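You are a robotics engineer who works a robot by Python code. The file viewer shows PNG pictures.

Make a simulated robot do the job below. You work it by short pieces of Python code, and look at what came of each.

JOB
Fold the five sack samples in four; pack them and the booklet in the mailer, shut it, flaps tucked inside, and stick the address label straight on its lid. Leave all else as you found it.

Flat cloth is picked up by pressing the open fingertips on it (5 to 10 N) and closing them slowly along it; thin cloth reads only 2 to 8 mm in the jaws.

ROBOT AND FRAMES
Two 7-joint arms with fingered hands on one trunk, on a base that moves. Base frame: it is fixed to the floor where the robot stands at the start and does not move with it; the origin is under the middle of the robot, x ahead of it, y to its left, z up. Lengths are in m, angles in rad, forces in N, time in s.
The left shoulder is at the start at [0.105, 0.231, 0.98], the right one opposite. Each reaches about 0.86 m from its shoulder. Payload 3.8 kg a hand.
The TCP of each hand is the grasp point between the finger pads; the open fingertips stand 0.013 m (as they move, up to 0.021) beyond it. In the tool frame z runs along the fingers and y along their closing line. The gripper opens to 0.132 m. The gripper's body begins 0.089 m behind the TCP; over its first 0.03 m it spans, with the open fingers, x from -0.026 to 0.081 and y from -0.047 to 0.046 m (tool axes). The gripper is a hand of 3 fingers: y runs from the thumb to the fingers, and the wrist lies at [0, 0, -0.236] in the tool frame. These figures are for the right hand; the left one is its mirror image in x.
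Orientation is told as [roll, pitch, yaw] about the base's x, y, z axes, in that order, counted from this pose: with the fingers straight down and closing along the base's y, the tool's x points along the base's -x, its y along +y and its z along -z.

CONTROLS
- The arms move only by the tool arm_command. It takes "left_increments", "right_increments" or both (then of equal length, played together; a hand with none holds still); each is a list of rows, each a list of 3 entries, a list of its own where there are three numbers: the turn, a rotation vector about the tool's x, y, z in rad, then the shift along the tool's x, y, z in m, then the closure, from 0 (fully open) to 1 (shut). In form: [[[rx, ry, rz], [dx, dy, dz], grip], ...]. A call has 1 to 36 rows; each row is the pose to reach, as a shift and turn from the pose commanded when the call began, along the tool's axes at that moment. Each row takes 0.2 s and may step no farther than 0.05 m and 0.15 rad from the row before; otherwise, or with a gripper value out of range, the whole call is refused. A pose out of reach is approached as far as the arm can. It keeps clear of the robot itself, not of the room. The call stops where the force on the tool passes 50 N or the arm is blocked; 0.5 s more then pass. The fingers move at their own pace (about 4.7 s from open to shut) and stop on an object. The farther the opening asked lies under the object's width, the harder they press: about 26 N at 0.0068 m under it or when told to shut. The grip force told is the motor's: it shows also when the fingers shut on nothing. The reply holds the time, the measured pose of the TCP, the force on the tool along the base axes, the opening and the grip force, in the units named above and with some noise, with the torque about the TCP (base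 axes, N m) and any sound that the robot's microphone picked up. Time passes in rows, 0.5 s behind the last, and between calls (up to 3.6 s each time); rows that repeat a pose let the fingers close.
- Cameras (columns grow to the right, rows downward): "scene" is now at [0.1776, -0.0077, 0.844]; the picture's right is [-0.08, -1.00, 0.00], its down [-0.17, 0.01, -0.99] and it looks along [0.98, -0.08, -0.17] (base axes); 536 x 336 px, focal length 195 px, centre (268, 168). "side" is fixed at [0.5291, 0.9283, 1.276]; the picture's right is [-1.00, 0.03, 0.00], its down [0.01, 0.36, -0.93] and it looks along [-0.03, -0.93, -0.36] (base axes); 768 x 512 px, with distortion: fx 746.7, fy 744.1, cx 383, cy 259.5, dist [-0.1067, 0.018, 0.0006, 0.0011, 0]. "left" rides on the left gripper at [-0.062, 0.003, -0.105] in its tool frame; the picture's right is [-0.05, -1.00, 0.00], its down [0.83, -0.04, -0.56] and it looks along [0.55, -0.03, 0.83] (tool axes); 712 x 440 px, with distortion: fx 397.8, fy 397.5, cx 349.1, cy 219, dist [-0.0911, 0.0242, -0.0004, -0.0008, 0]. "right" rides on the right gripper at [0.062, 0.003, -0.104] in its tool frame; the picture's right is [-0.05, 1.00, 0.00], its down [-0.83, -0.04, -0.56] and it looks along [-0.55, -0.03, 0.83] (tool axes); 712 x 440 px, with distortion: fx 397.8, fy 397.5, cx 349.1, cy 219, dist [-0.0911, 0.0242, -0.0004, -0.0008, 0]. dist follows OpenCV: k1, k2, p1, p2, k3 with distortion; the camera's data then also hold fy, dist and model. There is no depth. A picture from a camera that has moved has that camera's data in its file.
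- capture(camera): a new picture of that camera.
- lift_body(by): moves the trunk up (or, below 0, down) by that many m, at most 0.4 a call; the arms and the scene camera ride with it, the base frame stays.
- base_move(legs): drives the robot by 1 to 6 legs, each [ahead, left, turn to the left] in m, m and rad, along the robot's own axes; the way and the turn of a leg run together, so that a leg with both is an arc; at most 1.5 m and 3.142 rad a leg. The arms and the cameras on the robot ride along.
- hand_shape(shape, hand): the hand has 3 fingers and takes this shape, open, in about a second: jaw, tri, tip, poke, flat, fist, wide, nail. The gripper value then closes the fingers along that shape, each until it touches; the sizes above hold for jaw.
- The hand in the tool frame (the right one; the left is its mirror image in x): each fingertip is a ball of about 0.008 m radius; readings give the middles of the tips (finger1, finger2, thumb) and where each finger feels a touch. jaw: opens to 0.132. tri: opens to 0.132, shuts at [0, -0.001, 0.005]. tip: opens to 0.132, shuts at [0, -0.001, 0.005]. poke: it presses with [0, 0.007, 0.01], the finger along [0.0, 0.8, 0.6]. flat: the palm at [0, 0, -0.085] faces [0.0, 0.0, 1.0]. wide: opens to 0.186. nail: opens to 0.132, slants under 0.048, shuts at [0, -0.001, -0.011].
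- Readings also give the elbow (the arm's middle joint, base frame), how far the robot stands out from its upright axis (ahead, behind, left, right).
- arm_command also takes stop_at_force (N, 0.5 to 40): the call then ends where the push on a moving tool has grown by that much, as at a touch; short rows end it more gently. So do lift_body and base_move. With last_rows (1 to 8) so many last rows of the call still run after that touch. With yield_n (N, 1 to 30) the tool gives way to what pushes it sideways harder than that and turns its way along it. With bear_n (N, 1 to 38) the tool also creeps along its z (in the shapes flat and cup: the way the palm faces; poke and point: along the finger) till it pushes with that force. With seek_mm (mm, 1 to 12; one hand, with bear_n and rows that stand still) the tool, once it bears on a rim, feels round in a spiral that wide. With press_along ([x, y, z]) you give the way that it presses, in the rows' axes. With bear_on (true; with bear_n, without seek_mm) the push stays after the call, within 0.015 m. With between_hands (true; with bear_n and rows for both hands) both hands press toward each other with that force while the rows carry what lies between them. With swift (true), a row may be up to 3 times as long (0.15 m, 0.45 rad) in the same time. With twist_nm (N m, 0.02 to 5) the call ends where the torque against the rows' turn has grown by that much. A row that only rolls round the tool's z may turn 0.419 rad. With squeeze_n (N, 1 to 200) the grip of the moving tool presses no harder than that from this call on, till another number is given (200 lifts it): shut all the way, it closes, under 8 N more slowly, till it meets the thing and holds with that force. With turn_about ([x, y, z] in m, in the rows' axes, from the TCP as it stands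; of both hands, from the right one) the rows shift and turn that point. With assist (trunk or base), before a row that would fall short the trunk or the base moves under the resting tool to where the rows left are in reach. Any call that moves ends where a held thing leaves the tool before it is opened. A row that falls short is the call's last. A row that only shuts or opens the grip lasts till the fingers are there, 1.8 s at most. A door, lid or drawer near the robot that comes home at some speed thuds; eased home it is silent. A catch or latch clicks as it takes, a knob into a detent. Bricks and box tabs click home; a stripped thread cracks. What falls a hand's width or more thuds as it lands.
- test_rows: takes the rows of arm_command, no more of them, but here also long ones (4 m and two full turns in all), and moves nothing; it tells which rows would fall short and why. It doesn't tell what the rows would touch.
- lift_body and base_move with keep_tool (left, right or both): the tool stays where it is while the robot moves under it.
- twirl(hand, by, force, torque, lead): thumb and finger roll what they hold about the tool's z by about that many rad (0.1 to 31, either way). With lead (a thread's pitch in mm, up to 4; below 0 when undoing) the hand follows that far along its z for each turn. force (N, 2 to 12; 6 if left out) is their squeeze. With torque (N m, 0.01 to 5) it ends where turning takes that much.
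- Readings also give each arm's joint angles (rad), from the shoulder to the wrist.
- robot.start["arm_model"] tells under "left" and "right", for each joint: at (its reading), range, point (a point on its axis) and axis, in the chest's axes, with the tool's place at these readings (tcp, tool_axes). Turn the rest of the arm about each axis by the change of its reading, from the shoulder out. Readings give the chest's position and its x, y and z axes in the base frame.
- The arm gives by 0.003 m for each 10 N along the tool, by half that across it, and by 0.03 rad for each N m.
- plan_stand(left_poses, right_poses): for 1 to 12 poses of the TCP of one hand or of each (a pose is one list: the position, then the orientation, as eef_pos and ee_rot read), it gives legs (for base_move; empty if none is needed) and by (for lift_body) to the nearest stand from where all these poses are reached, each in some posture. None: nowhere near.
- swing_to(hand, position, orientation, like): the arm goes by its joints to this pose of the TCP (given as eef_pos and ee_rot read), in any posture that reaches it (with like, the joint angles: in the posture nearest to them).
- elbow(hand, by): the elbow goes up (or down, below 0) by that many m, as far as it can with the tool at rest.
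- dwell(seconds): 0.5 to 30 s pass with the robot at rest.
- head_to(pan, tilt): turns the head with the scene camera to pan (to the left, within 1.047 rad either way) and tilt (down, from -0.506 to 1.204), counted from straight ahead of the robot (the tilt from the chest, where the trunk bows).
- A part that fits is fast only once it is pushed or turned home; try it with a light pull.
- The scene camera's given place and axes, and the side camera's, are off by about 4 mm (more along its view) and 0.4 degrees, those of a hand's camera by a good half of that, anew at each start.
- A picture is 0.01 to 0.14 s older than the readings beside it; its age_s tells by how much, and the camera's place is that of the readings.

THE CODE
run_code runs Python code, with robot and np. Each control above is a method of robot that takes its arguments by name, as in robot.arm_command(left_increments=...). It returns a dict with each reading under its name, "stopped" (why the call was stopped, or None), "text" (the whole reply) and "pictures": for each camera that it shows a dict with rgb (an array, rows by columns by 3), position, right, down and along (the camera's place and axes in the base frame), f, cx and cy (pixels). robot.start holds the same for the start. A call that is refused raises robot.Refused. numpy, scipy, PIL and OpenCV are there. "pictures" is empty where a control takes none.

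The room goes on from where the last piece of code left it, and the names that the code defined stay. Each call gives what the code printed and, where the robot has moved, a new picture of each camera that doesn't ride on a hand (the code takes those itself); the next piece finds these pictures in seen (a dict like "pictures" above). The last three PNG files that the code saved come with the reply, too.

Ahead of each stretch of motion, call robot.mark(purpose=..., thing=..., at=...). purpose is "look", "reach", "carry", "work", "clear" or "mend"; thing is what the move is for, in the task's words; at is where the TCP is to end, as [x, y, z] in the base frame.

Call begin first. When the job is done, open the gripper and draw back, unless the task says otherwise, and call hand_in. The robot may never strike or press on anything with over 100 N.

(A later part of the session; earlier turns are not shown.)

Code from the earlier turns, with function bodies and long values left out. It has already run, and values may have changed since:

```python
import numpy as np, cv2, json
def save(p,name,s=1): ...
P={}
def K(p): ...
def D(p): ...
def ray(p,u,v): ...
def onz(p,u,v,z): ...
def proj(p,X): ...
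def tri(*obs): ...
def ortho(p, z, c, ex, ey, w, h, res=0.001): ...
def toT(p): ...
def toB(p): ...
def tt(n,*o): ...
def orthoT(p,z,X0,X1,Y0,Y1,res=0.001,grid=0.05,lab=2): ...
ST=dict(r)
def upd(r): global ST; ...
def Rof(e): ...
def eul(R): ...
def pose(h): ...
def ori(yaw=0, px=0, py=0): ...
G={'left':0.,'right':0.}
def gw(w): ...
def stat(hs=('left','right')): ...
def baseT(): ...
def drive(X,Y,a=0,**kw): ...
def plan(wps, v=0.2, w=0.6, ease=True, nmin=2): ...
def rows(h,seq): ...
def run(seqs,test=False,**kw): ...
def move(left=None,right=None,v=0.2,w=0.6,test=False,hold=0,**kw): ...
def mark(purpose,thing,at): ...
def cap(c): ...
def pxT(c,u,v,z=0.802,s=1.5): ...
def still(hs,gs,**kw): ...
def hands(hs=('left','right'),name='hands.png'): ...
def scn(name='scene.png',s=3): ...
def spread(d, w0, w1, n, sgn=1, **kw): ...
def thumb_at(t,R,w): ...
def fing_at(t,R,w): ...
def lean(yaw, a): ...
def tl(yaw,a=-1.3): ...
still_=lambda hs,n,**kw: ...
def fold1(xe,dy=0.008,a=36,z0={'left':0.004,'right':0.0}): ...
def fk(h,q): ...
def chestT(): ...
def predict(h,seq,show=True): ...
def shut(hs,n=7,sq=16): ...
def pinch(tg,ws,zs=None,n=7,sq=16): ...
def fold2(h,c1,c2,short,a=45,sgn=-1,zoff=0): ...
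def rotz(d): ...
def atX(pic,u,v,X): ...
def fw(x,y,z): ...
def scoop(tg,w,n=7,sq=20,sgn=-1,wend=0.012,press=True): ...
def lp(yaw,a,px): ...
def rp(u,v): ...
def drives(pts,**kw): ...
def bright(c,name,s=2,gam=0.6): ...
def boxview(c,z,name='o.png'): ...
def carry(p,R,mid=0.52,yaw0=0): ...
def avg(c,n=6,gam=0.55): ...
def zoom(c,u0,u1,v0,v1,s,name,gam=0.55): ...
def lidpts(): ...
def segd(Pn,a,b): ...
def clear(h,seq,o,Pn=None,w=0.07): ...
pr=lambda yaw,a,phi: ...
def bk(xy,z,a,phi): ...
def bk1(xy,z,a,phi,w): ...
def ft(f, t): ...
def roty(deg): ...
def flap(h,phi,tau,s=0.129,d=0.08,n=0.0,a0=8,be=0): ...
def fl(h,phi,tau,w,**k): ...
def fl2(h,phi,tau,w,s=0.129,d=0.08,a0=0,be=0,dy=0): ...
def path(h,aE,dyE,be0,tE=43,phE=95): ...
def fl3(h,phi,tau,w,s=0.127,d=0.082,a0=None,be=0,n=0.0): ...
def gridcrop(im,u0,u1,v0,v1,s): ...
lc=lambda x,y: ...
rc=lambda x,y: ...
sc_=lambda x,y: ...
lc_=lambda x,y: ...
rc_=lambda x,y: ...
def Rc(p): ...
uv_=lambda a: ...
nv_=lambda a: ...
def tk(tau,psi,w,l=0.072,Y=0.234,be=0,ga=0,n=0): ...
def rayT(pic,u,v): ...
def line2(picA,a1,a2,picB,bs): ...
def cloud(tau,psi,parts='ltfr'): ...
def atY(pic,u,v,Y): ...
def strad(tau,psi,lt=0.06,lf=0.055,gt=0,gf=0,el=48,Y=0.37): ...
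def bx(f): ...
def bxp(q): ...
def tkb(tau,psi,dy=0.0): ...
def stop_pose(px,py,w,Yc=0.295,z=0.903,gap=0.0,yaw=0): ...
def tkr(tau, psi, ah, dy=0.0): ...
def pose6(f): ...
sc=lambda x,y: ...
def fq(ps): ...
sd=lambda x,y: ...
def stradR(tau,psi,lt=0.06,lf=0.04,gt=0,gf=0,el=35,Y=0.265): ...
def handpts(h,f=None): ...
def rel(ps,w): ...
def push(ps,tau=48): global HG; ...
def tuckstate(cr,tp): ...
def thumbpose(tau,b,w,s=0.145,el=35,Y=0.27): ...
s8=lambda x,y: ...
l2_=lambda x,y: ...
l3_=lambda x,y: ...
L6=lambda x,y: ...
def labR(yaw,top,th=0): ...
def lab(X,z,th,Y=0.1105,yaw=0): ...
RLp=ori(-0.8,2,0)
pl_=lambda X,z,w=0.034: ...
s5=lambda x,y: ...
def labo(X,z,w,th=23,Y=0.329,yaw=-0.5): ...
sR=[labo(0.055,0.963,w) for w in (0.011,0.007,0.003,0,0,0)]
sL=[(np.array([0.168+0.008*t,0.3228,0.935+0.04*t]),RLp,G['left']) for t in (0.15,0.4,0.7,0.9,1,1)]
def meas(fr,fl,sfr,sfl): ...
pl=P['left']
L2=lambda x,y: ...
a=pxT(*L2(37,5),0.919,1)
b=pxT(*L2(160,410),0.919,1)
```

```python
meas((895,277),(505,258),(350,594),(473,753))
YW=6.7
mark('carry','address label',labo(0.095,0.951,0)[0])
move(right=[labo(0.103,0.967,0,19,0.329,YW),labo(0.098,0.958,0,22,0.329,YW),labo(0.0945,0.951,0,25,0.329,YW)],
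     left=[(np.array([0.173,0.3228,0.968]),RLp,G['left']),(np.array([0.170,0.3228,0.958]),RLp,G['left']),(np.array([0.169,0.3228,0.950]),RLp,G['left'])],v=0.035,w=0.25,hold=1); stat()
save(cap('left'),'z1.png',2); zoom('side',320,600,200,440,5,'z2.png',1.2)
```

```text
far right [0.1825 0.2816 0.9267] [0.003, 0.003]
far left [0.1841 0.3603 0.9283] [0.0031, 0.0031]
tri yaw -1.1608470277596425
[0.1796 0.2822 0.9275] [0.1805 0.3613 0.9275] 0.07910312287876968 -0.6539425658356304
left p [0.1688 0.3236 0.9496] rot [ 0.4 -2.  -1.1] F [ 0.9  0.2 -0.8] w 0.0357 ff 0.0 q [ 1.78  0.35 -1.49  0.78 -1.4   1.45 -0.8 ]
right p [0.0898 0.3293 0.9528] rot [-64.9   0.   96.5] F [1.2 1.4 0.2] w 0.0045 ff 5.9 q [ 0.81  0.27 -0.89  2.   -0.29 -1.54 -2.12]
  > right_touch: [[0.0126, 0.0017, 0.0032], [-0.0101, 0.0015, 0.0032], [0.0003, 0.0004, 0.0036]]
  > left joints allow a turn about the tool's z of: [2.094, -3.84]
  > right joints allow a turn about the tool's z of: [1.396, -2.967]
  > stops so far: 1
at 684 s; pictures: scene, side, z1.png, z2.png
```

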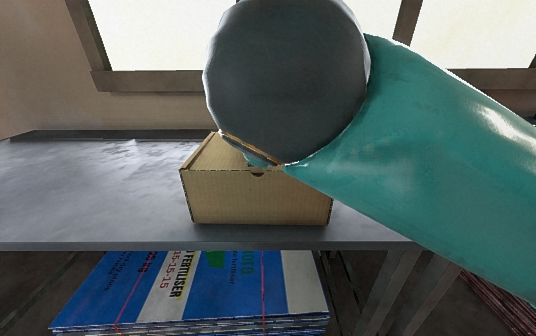

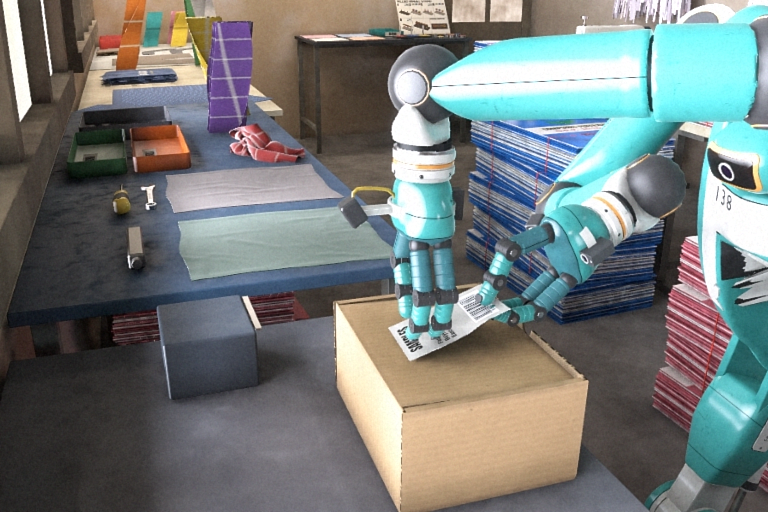

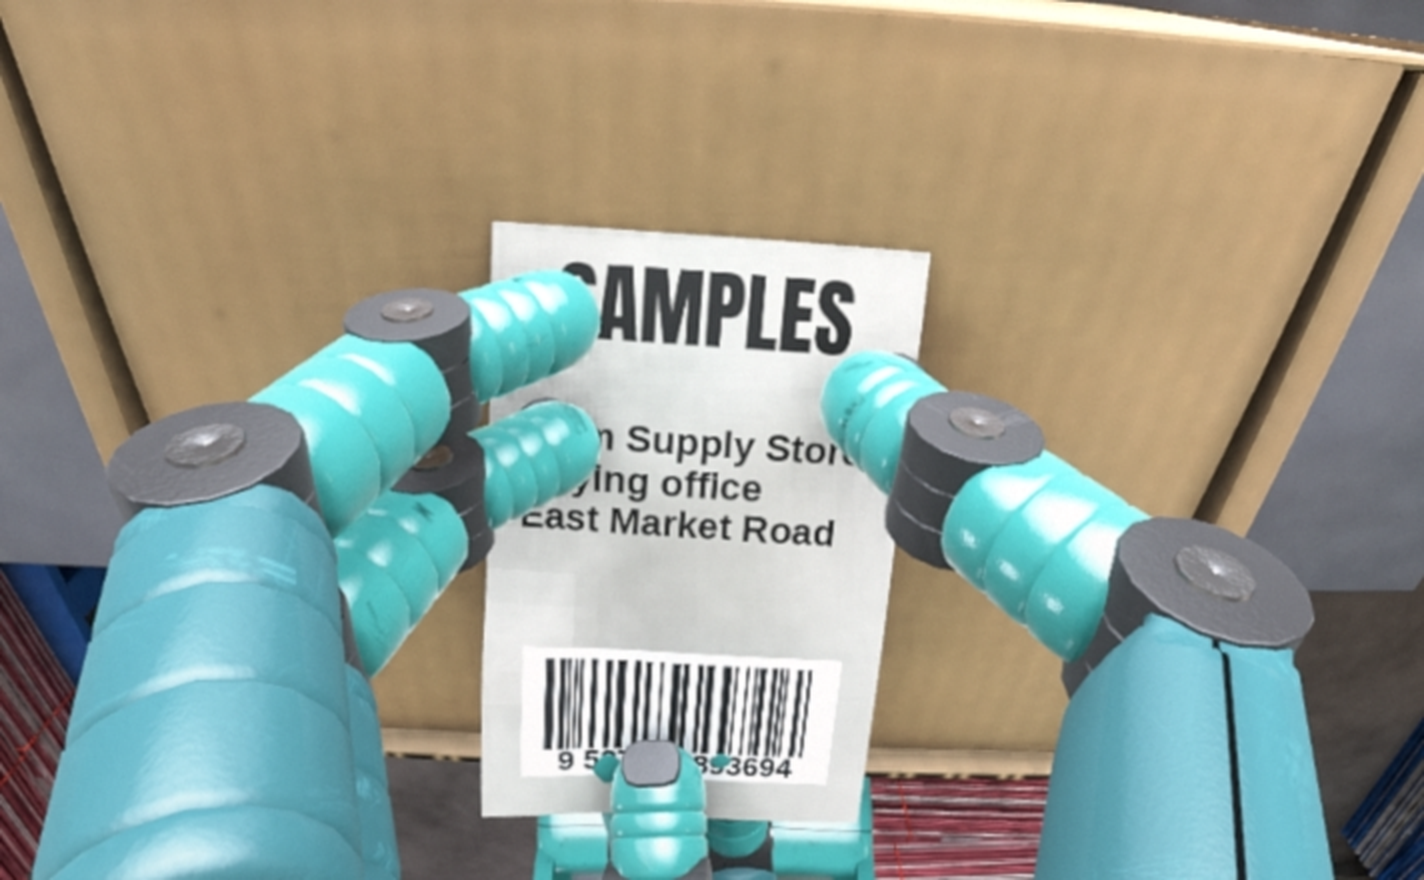

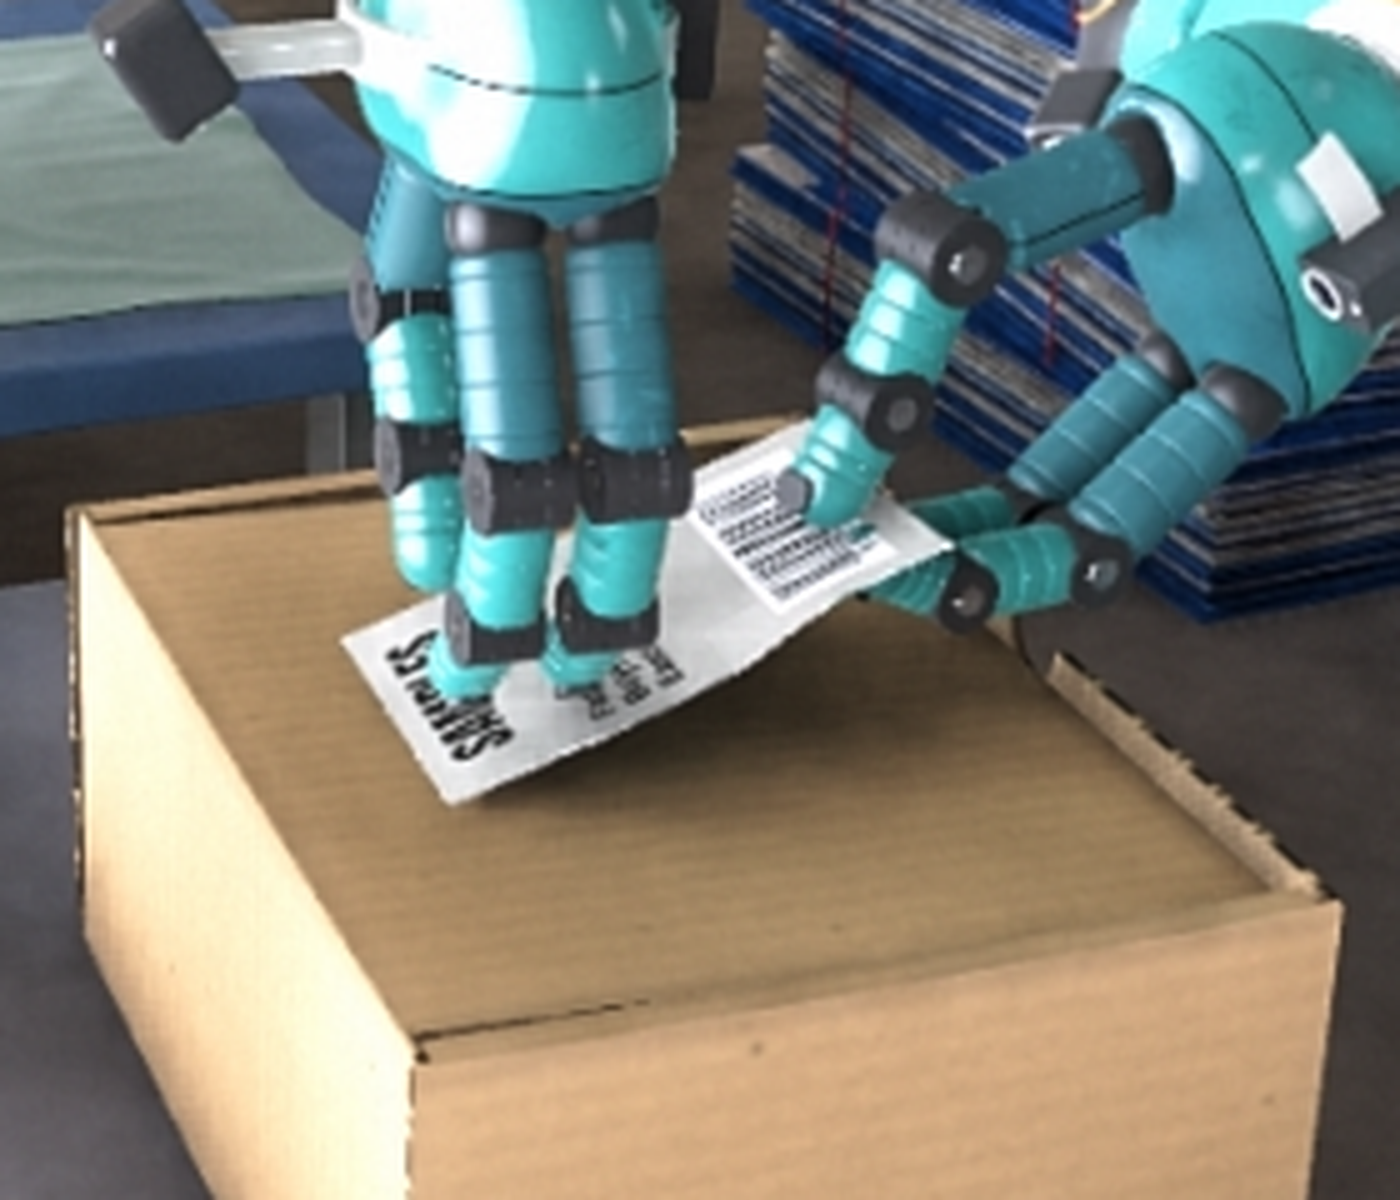

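```python
meas((930,253),(492,221),(340,638),(450,807))
mark('work','address label',[0.168,0.3228,0.933])
sL=[(np.array([0.168,0.3228,z]),RLp,G['left']) for z in (0.9465,0.943,0.940,0.938)]
sR=[labo(0.0945+0.003*t,0.951-0.001*t,0,25+2*t,0.329,YW) for t in (0.25,0.5,0.75,1)]
run({'left':sL,'right':sR})
run({'left':[sL[-1]]*8},bear_n=8,bear_on=True); stat()
save(cap('left'),'z1.png',2); zoom('side',320,600,200,440,5,'z2.png',1.2)
```

```text
far right [0.185  0.2815 0.9161] [0.0026, 0.0026]
far left [0.1887 0.3602 0.9168] [0.003, 0.003]
tri yaw -2.67286960431639
[0.1824 0.2819 0.9165] [0.1854 0.361  0.9165] 0.07919552294643019 -2.208342066589487
left p [0.1683 0.3208 0.9345] rot [-0.5 -2.2 -1.1] F [ 0.7 -1.2  6.8] w 0.0342 ff 0.7 q [ 1.76  0.35 -1.49  0.79 -1.41  1.41 -0.8 ]
right p [0.0934 0.328  0.952 ] rot [-63.   -0.3  96.9] F [ 1.4  1.6 -0.5] w 0.0009 ff 6.1 q [ 0.82  0.27 -0.87  1.99 -0.24 -1.55 -2.14]
  > left_touch: [[-0.0119, 0.022, 0.0135], [0.0101, 0.0215, 0.0133], [-0.0006, -0.0285, 0.0132]]
  > right_touch: [[0.0117, 0.0018, 0.0043], [-0.01, 0.001, 0.0043], [-0.0006, 0.0011, 0.0024]]
  > left joints allow a turn about the tool's z of: [2.094, -3.84]
  > stops so far: 1
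at 687 s; pictures: scene, side, z1.png, z2.png
```

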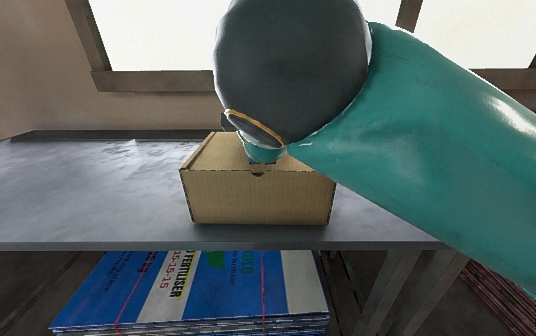

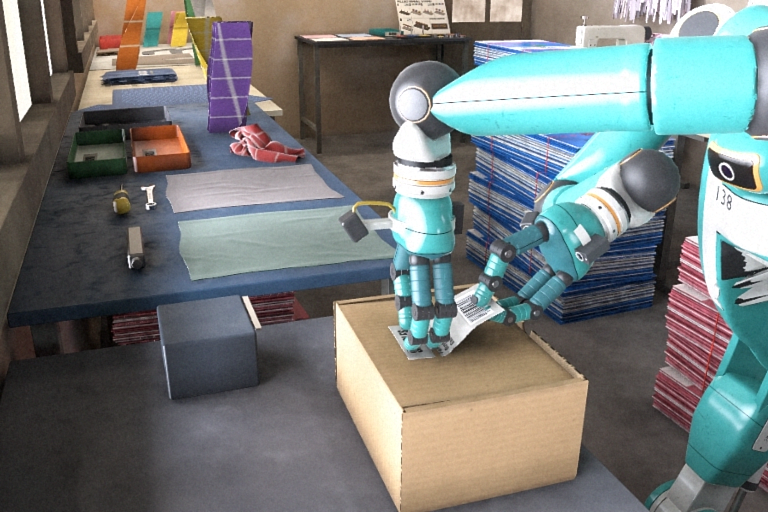

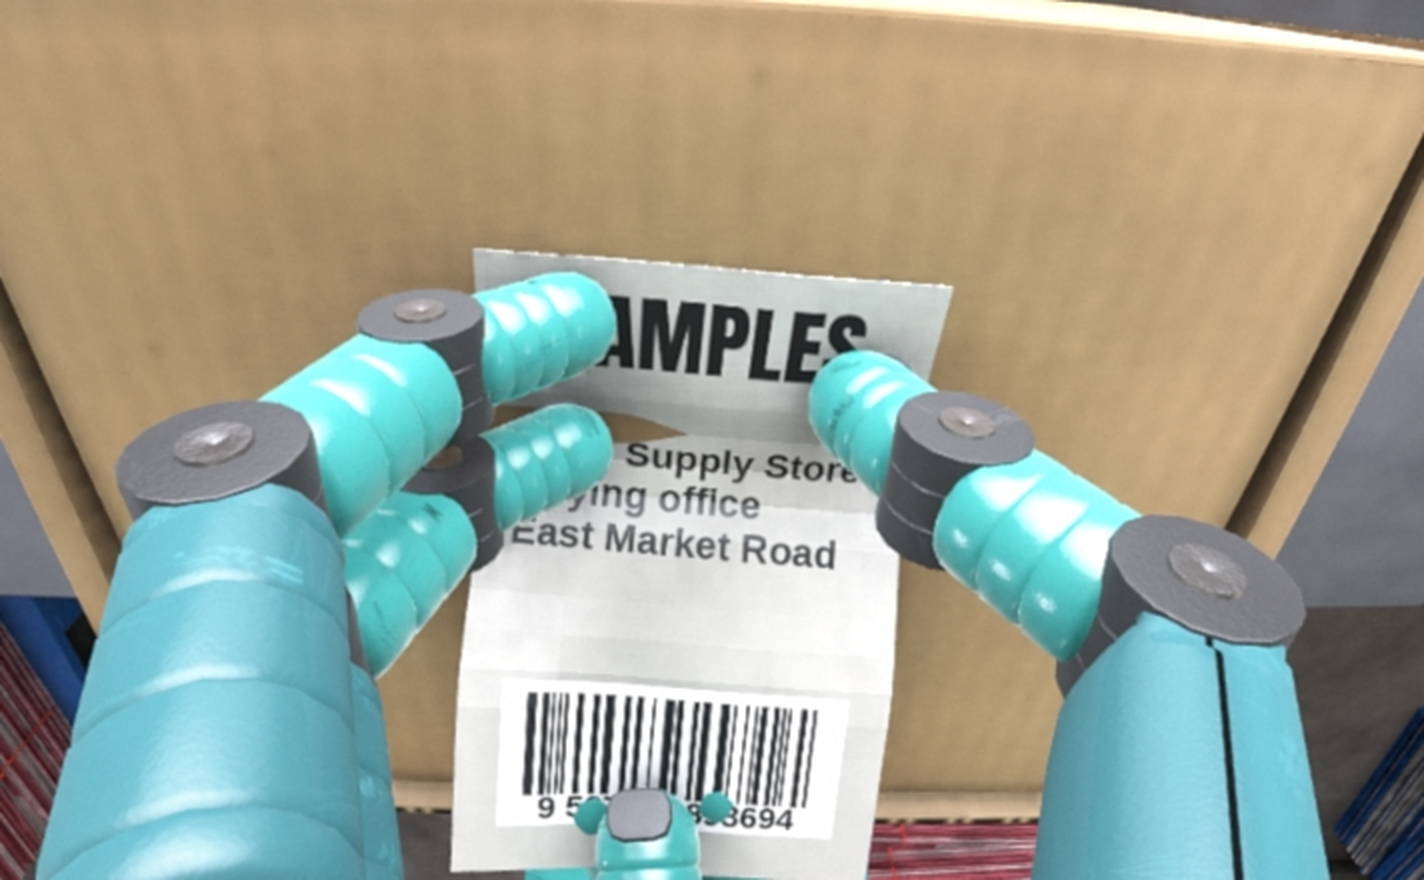

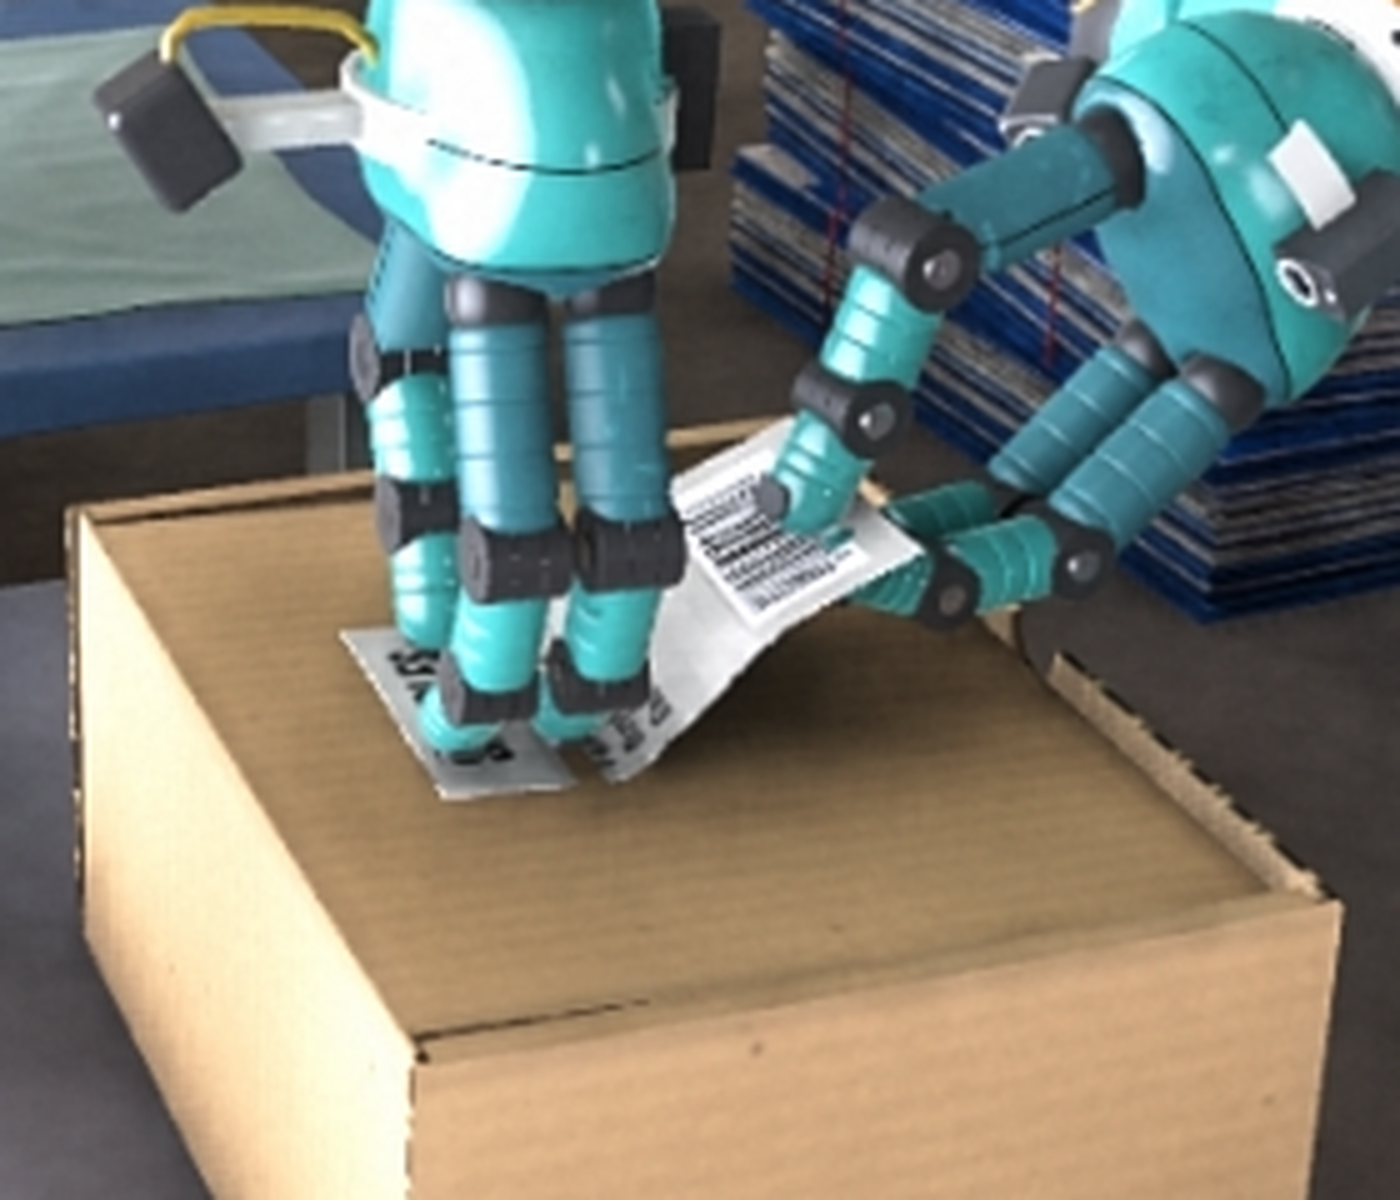

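```python
sR=[labo(0.0975,0.951,0.006,27,0.329,YW),labo(0.097,0.953,0.012,27,0.329,YW),labo(0.096,0.954,0.016,27,0.329,YW)]+[labo(X,0.954,0.016,27,0.329,YW) for X in (0.093,0.090,0.087,0.084,0.081,0.078,0.078)]
mark('clear','address label',labo(0.055,0.96,0.016)[0])
run({'right':sR},stop_at_force=6); stat()
save(cap('left'),'z1.png',2); zoom('side',320,600,200,440,5,'z2.png',1.2)
```

```text
STOPPED: stopped in row 8 (right hand): the force on the tool changed by as much as was asked; the commanded pose now lies on the row's line, as far along as the tool got
left p [0.1682 0.3217 0.9347] rot [-0.2 -2.1 -1. ] F [ 0.  -0.3  6.6] w 0.0336 ff 0.8 q [ 1.76  0.34 -1.49  0.78 -1.41  1.42 -0.8 ]
right p [0.0836 0.3281 0.9559] rot [-63.    0.2  96.9] F [ 1.1  1.8 -0.8] w 0.0177 ff 0.0 q [ 0.81  0.26 -0.87  2.02 -0.25 -1.58 -2.16]
  > left_touch: [[-0.0122, 0.0227, 0.0138], [0.0109, 0.022, 0.0145], [-0.0014, -0.029, 0.0136]]
  > right_touch: [[0.0112, 0.0104, 0.0056], -, -]
  > right joints allow a turn about the tool's z of: [1.396, -2.967]
  > stops so far: 1
  > stopped in row 8 (right hand): the force on the tool changed by as much as was asked; the commanded pose now lies on the row's line, as far along as the tool got
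at 689 s; pictures: scene, side, z1.png, z2.png
```

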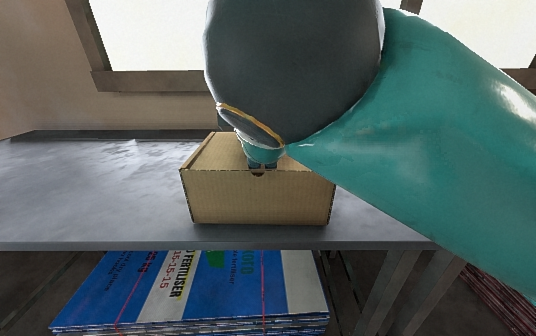

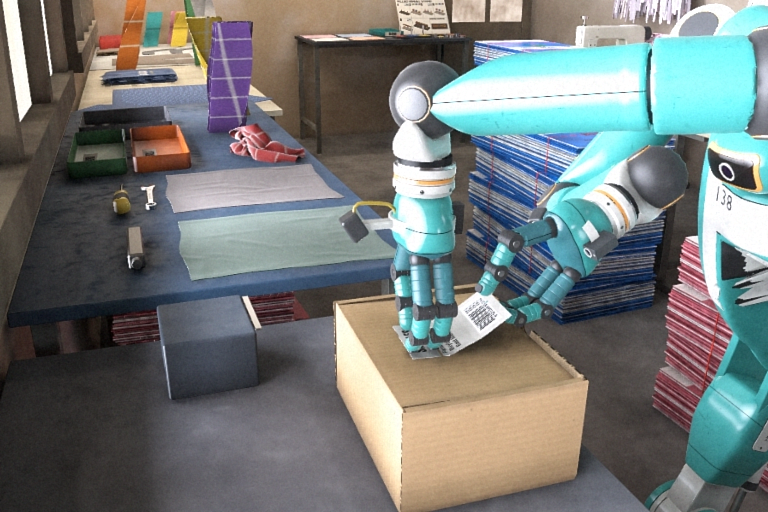

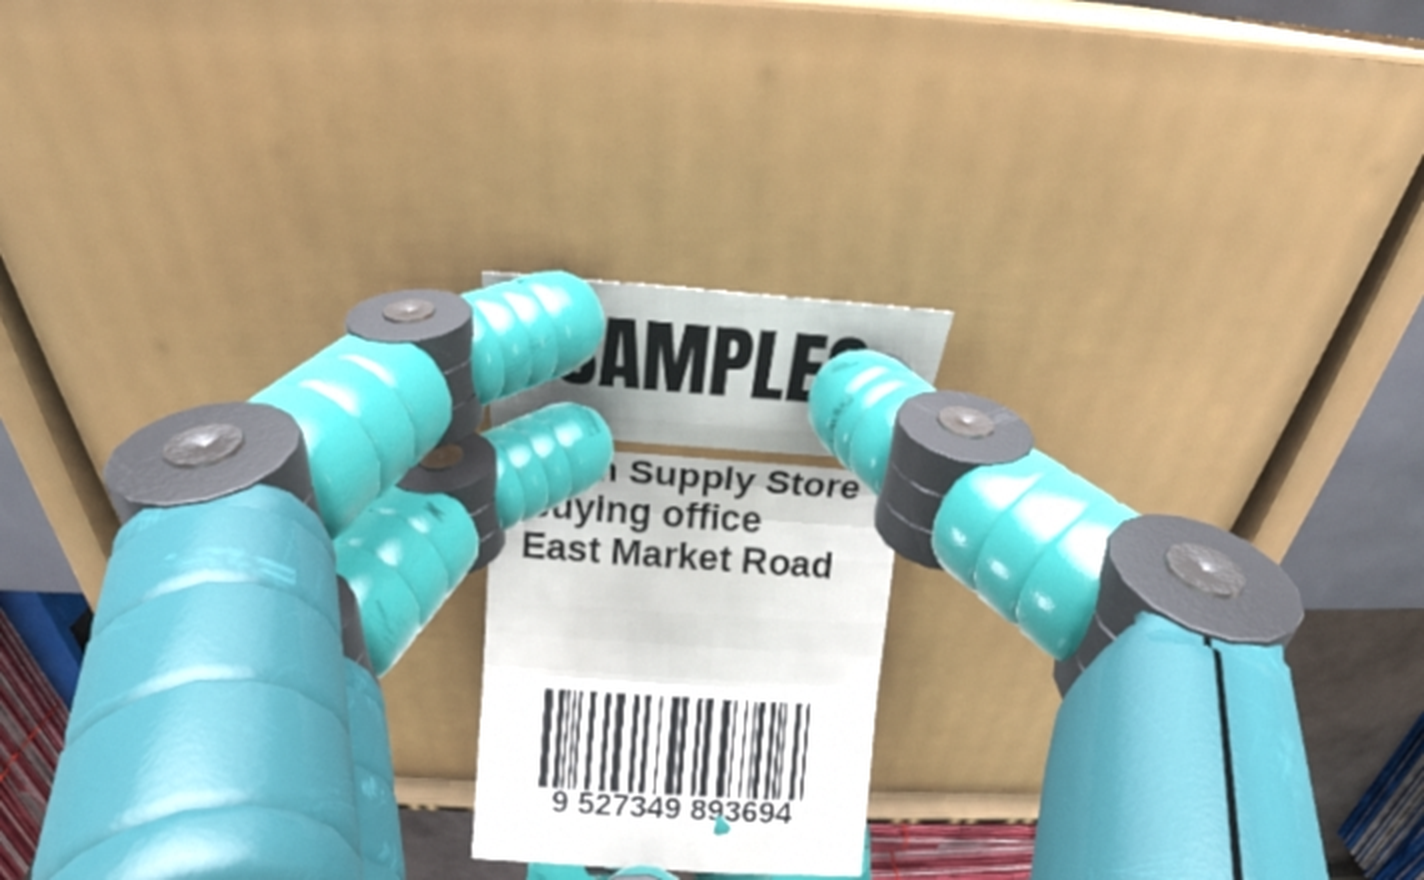

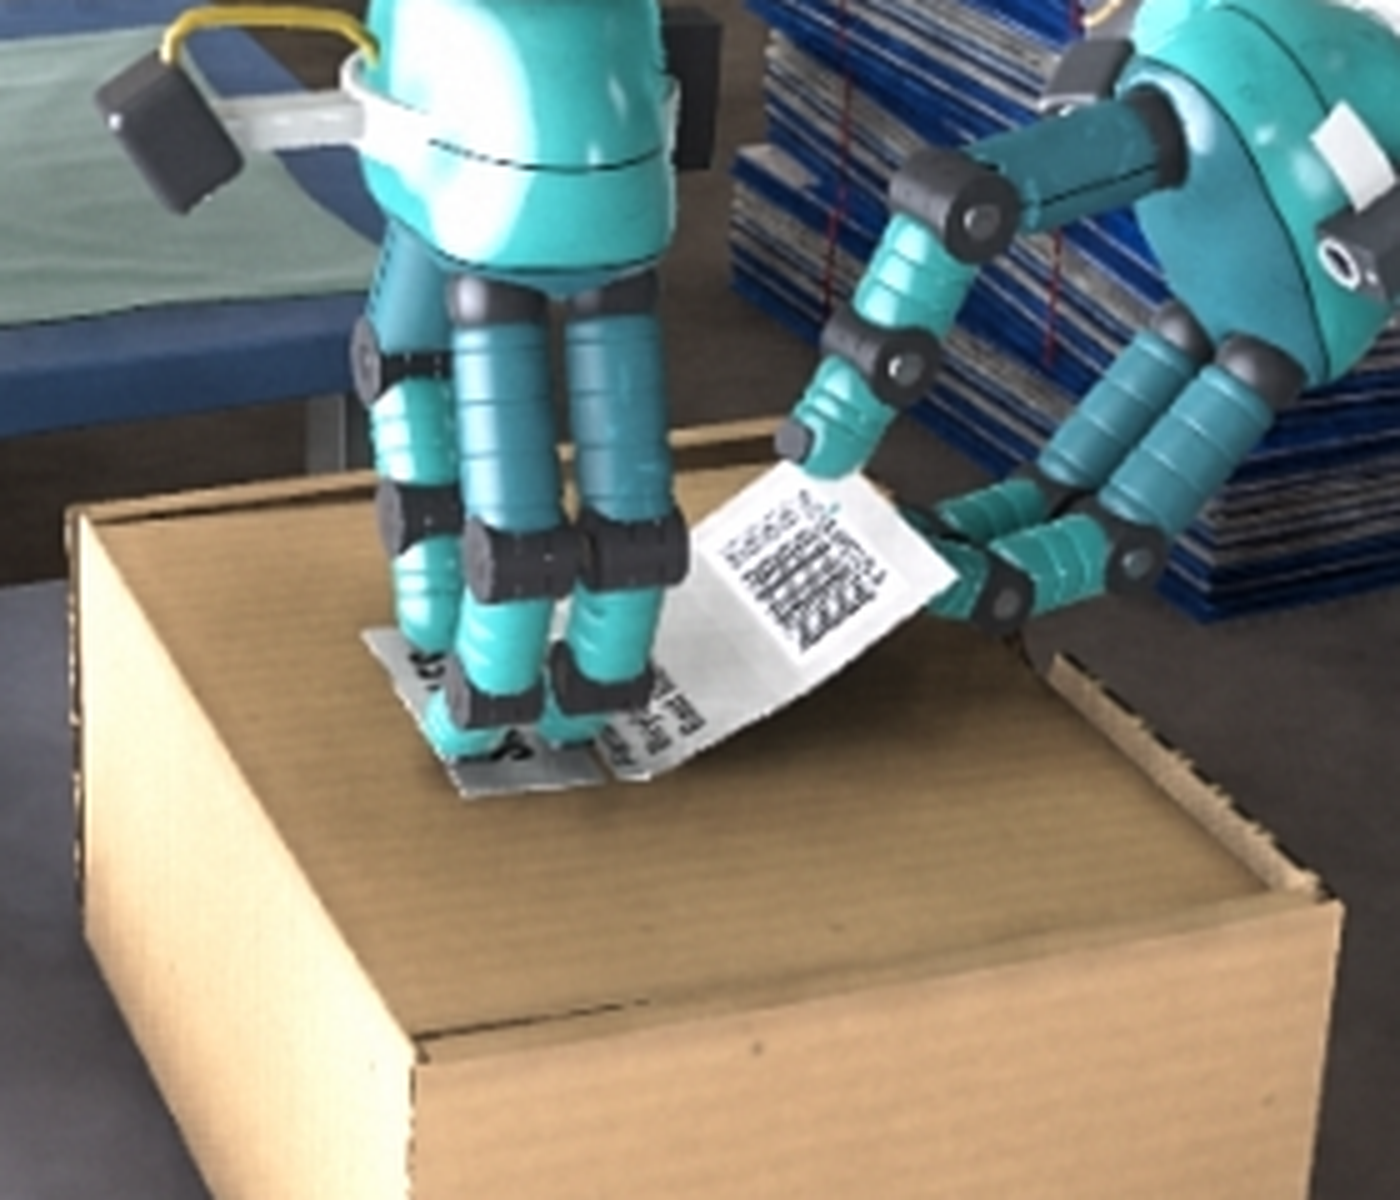

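```python
zoom('right',300,500,40,300,5,'z1.png',0.7)
zoom('left',300,420,380,440,10,'z2.png',1.2)
zoom('side',465,535,280,335,16,'z3.png',1.2)
print(ST['right_fingertips'],ST['right_touch'])
```

```text
[[0.0121, 0.017, 0.0039], [-0.0122, 0.0154, 0.0053], [0.0001, -0.0169, 0.0036]] [[0.0112, 0.0104, 0.0056], None, None]
at 689 s; pictures: z1.png, z2.png, z3.png
```

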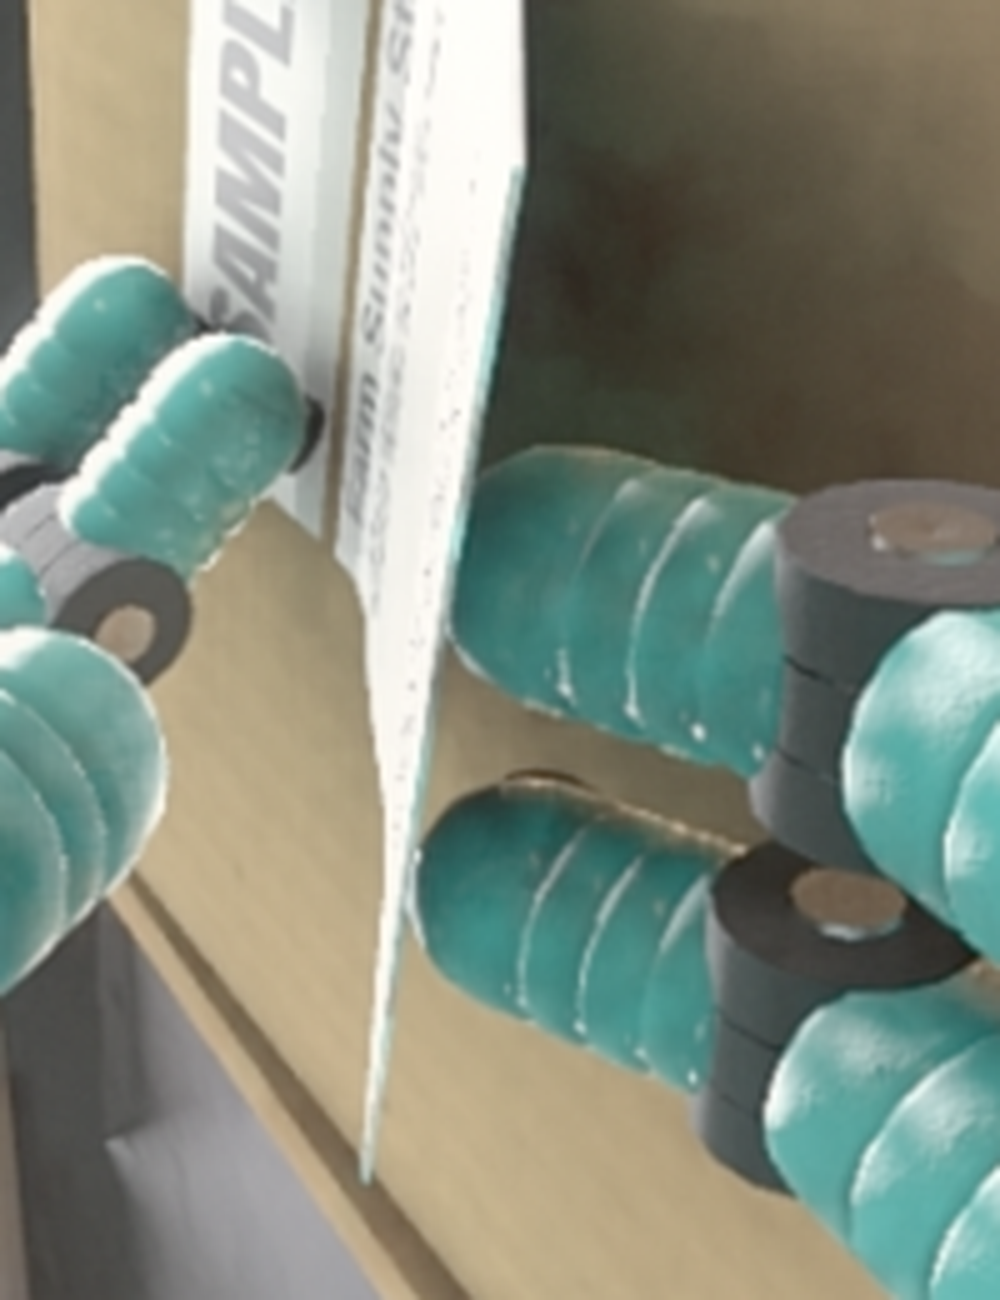

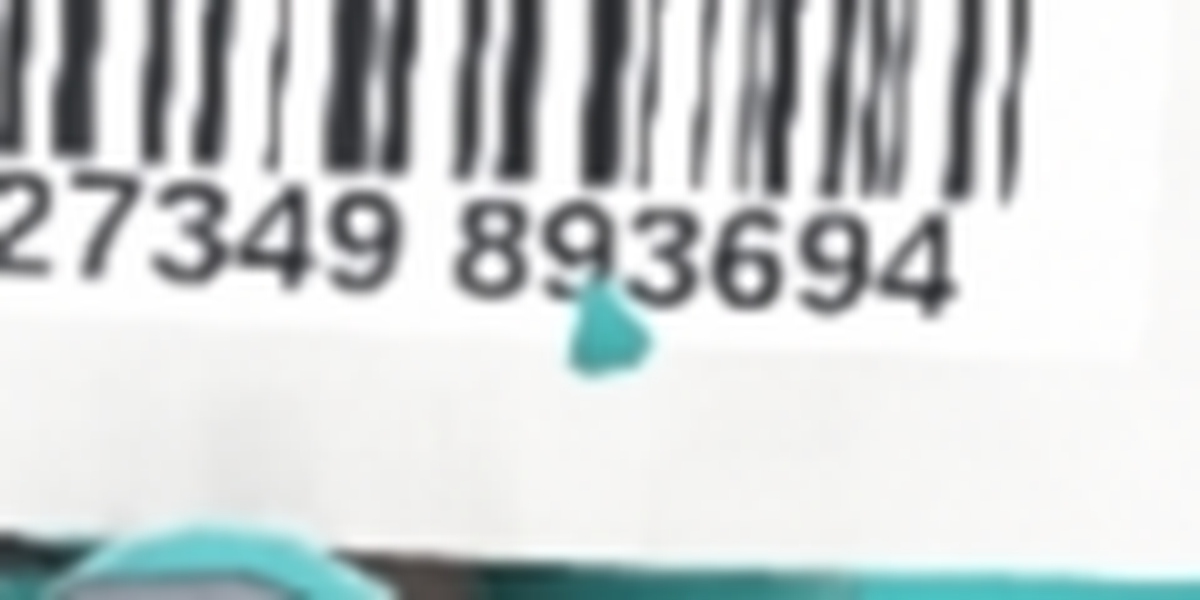

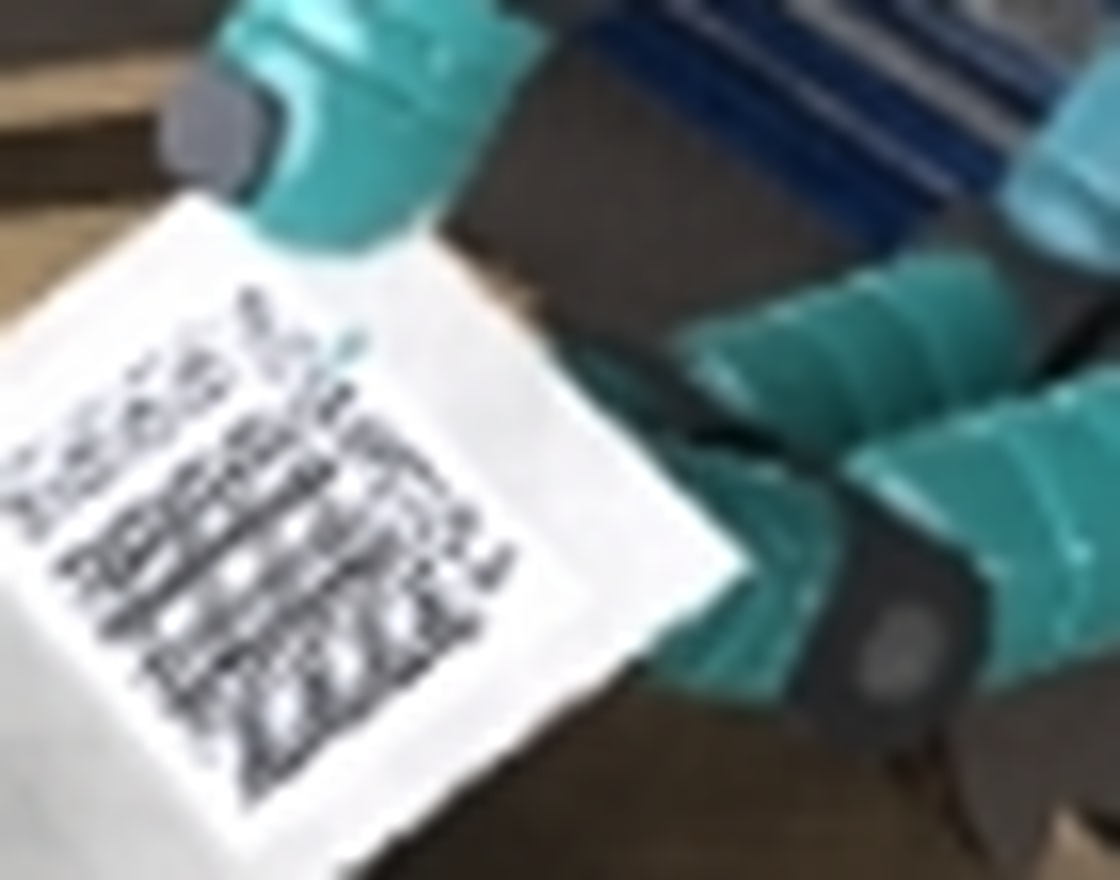

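```python
pL,RL=pose('left')
mark('mend','address label',labo(0.06,0.955,0.016)[0])
r=upd(robot.arm_command(left_increments=[[[0,0,0],[0,0,0],G['left']]]*5,bear_n=15,bear_on=True)); stat(['left'])
G['right']=gw(0.016)
sR=[labo(X,z,0.016,th,0.329,YW) for X,z,th in ((0.0855,0.954,28),(0.0835,0.9535,29),(0.0815,0.953,30),(0.0795,0.953,31),(0.0775,0.953,32),(0.0755,0.953,33),(0.0735,0.953,34),(0.0715,0.953,35),(0.0695,0.953,35),(0.0695,0.953,35))]
run({'right':sR},stop_at_force=11); stat()
save(cap('left'),'z1.png',2); zoom('side',320,600,200,440,5,'z2.png',1.2)
```

```text
left p [0.1683 0.3219 0.9344] rot [-0.3 -2.2 -1. ] F [ 0.2  0.3 15. ] w 0.0345 ff 1.3 q [ 1.76  0.35 -1.49  0.79 -1.41  1.42 -0.8 ]
  > left_touch: [[-0.0111, 0.0226, 0.0137], [0.0113, 0.022, 0.0138], [0.0004, -0.028, 0.014]]
  > right_touch: [[0.013, 0.0113, 0.0068], -, -]
  > left joints allow a turn about the tool's z of: [2.094, -3.84]
  > stops so far: 1
left p [0.1682 0.3216 0.9345] rot [-0.1 -2.4 -1. ] F [-0.5  1.3 15.4] w 0.0342 ff 0.6 q [ 1.76  0.34 -1.49  0.78 -1.41  1.42 -0.8 ]
right p [0.066  0.3289 0.9558] rot [-54.9  -0.2  96.4] F [ 0.5  1.1 -0.5] w 0.0159 ff 0.0 q [ 0.84  0.21 -0.81  2.04 -0.13 -1.73 -2.2 ]
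  > left_touch: [[-0.01, 0.0237, 0.0141], [0.012, 0.0216, 0.0144], [0.0008, -0.0288, 0.0138]]
  > right joints allow a turn about the tool's z of: [1.396, -2.967]
  > stops so far: 1
at 694 s; pictures: scene, side, z1.png, z2.png
```

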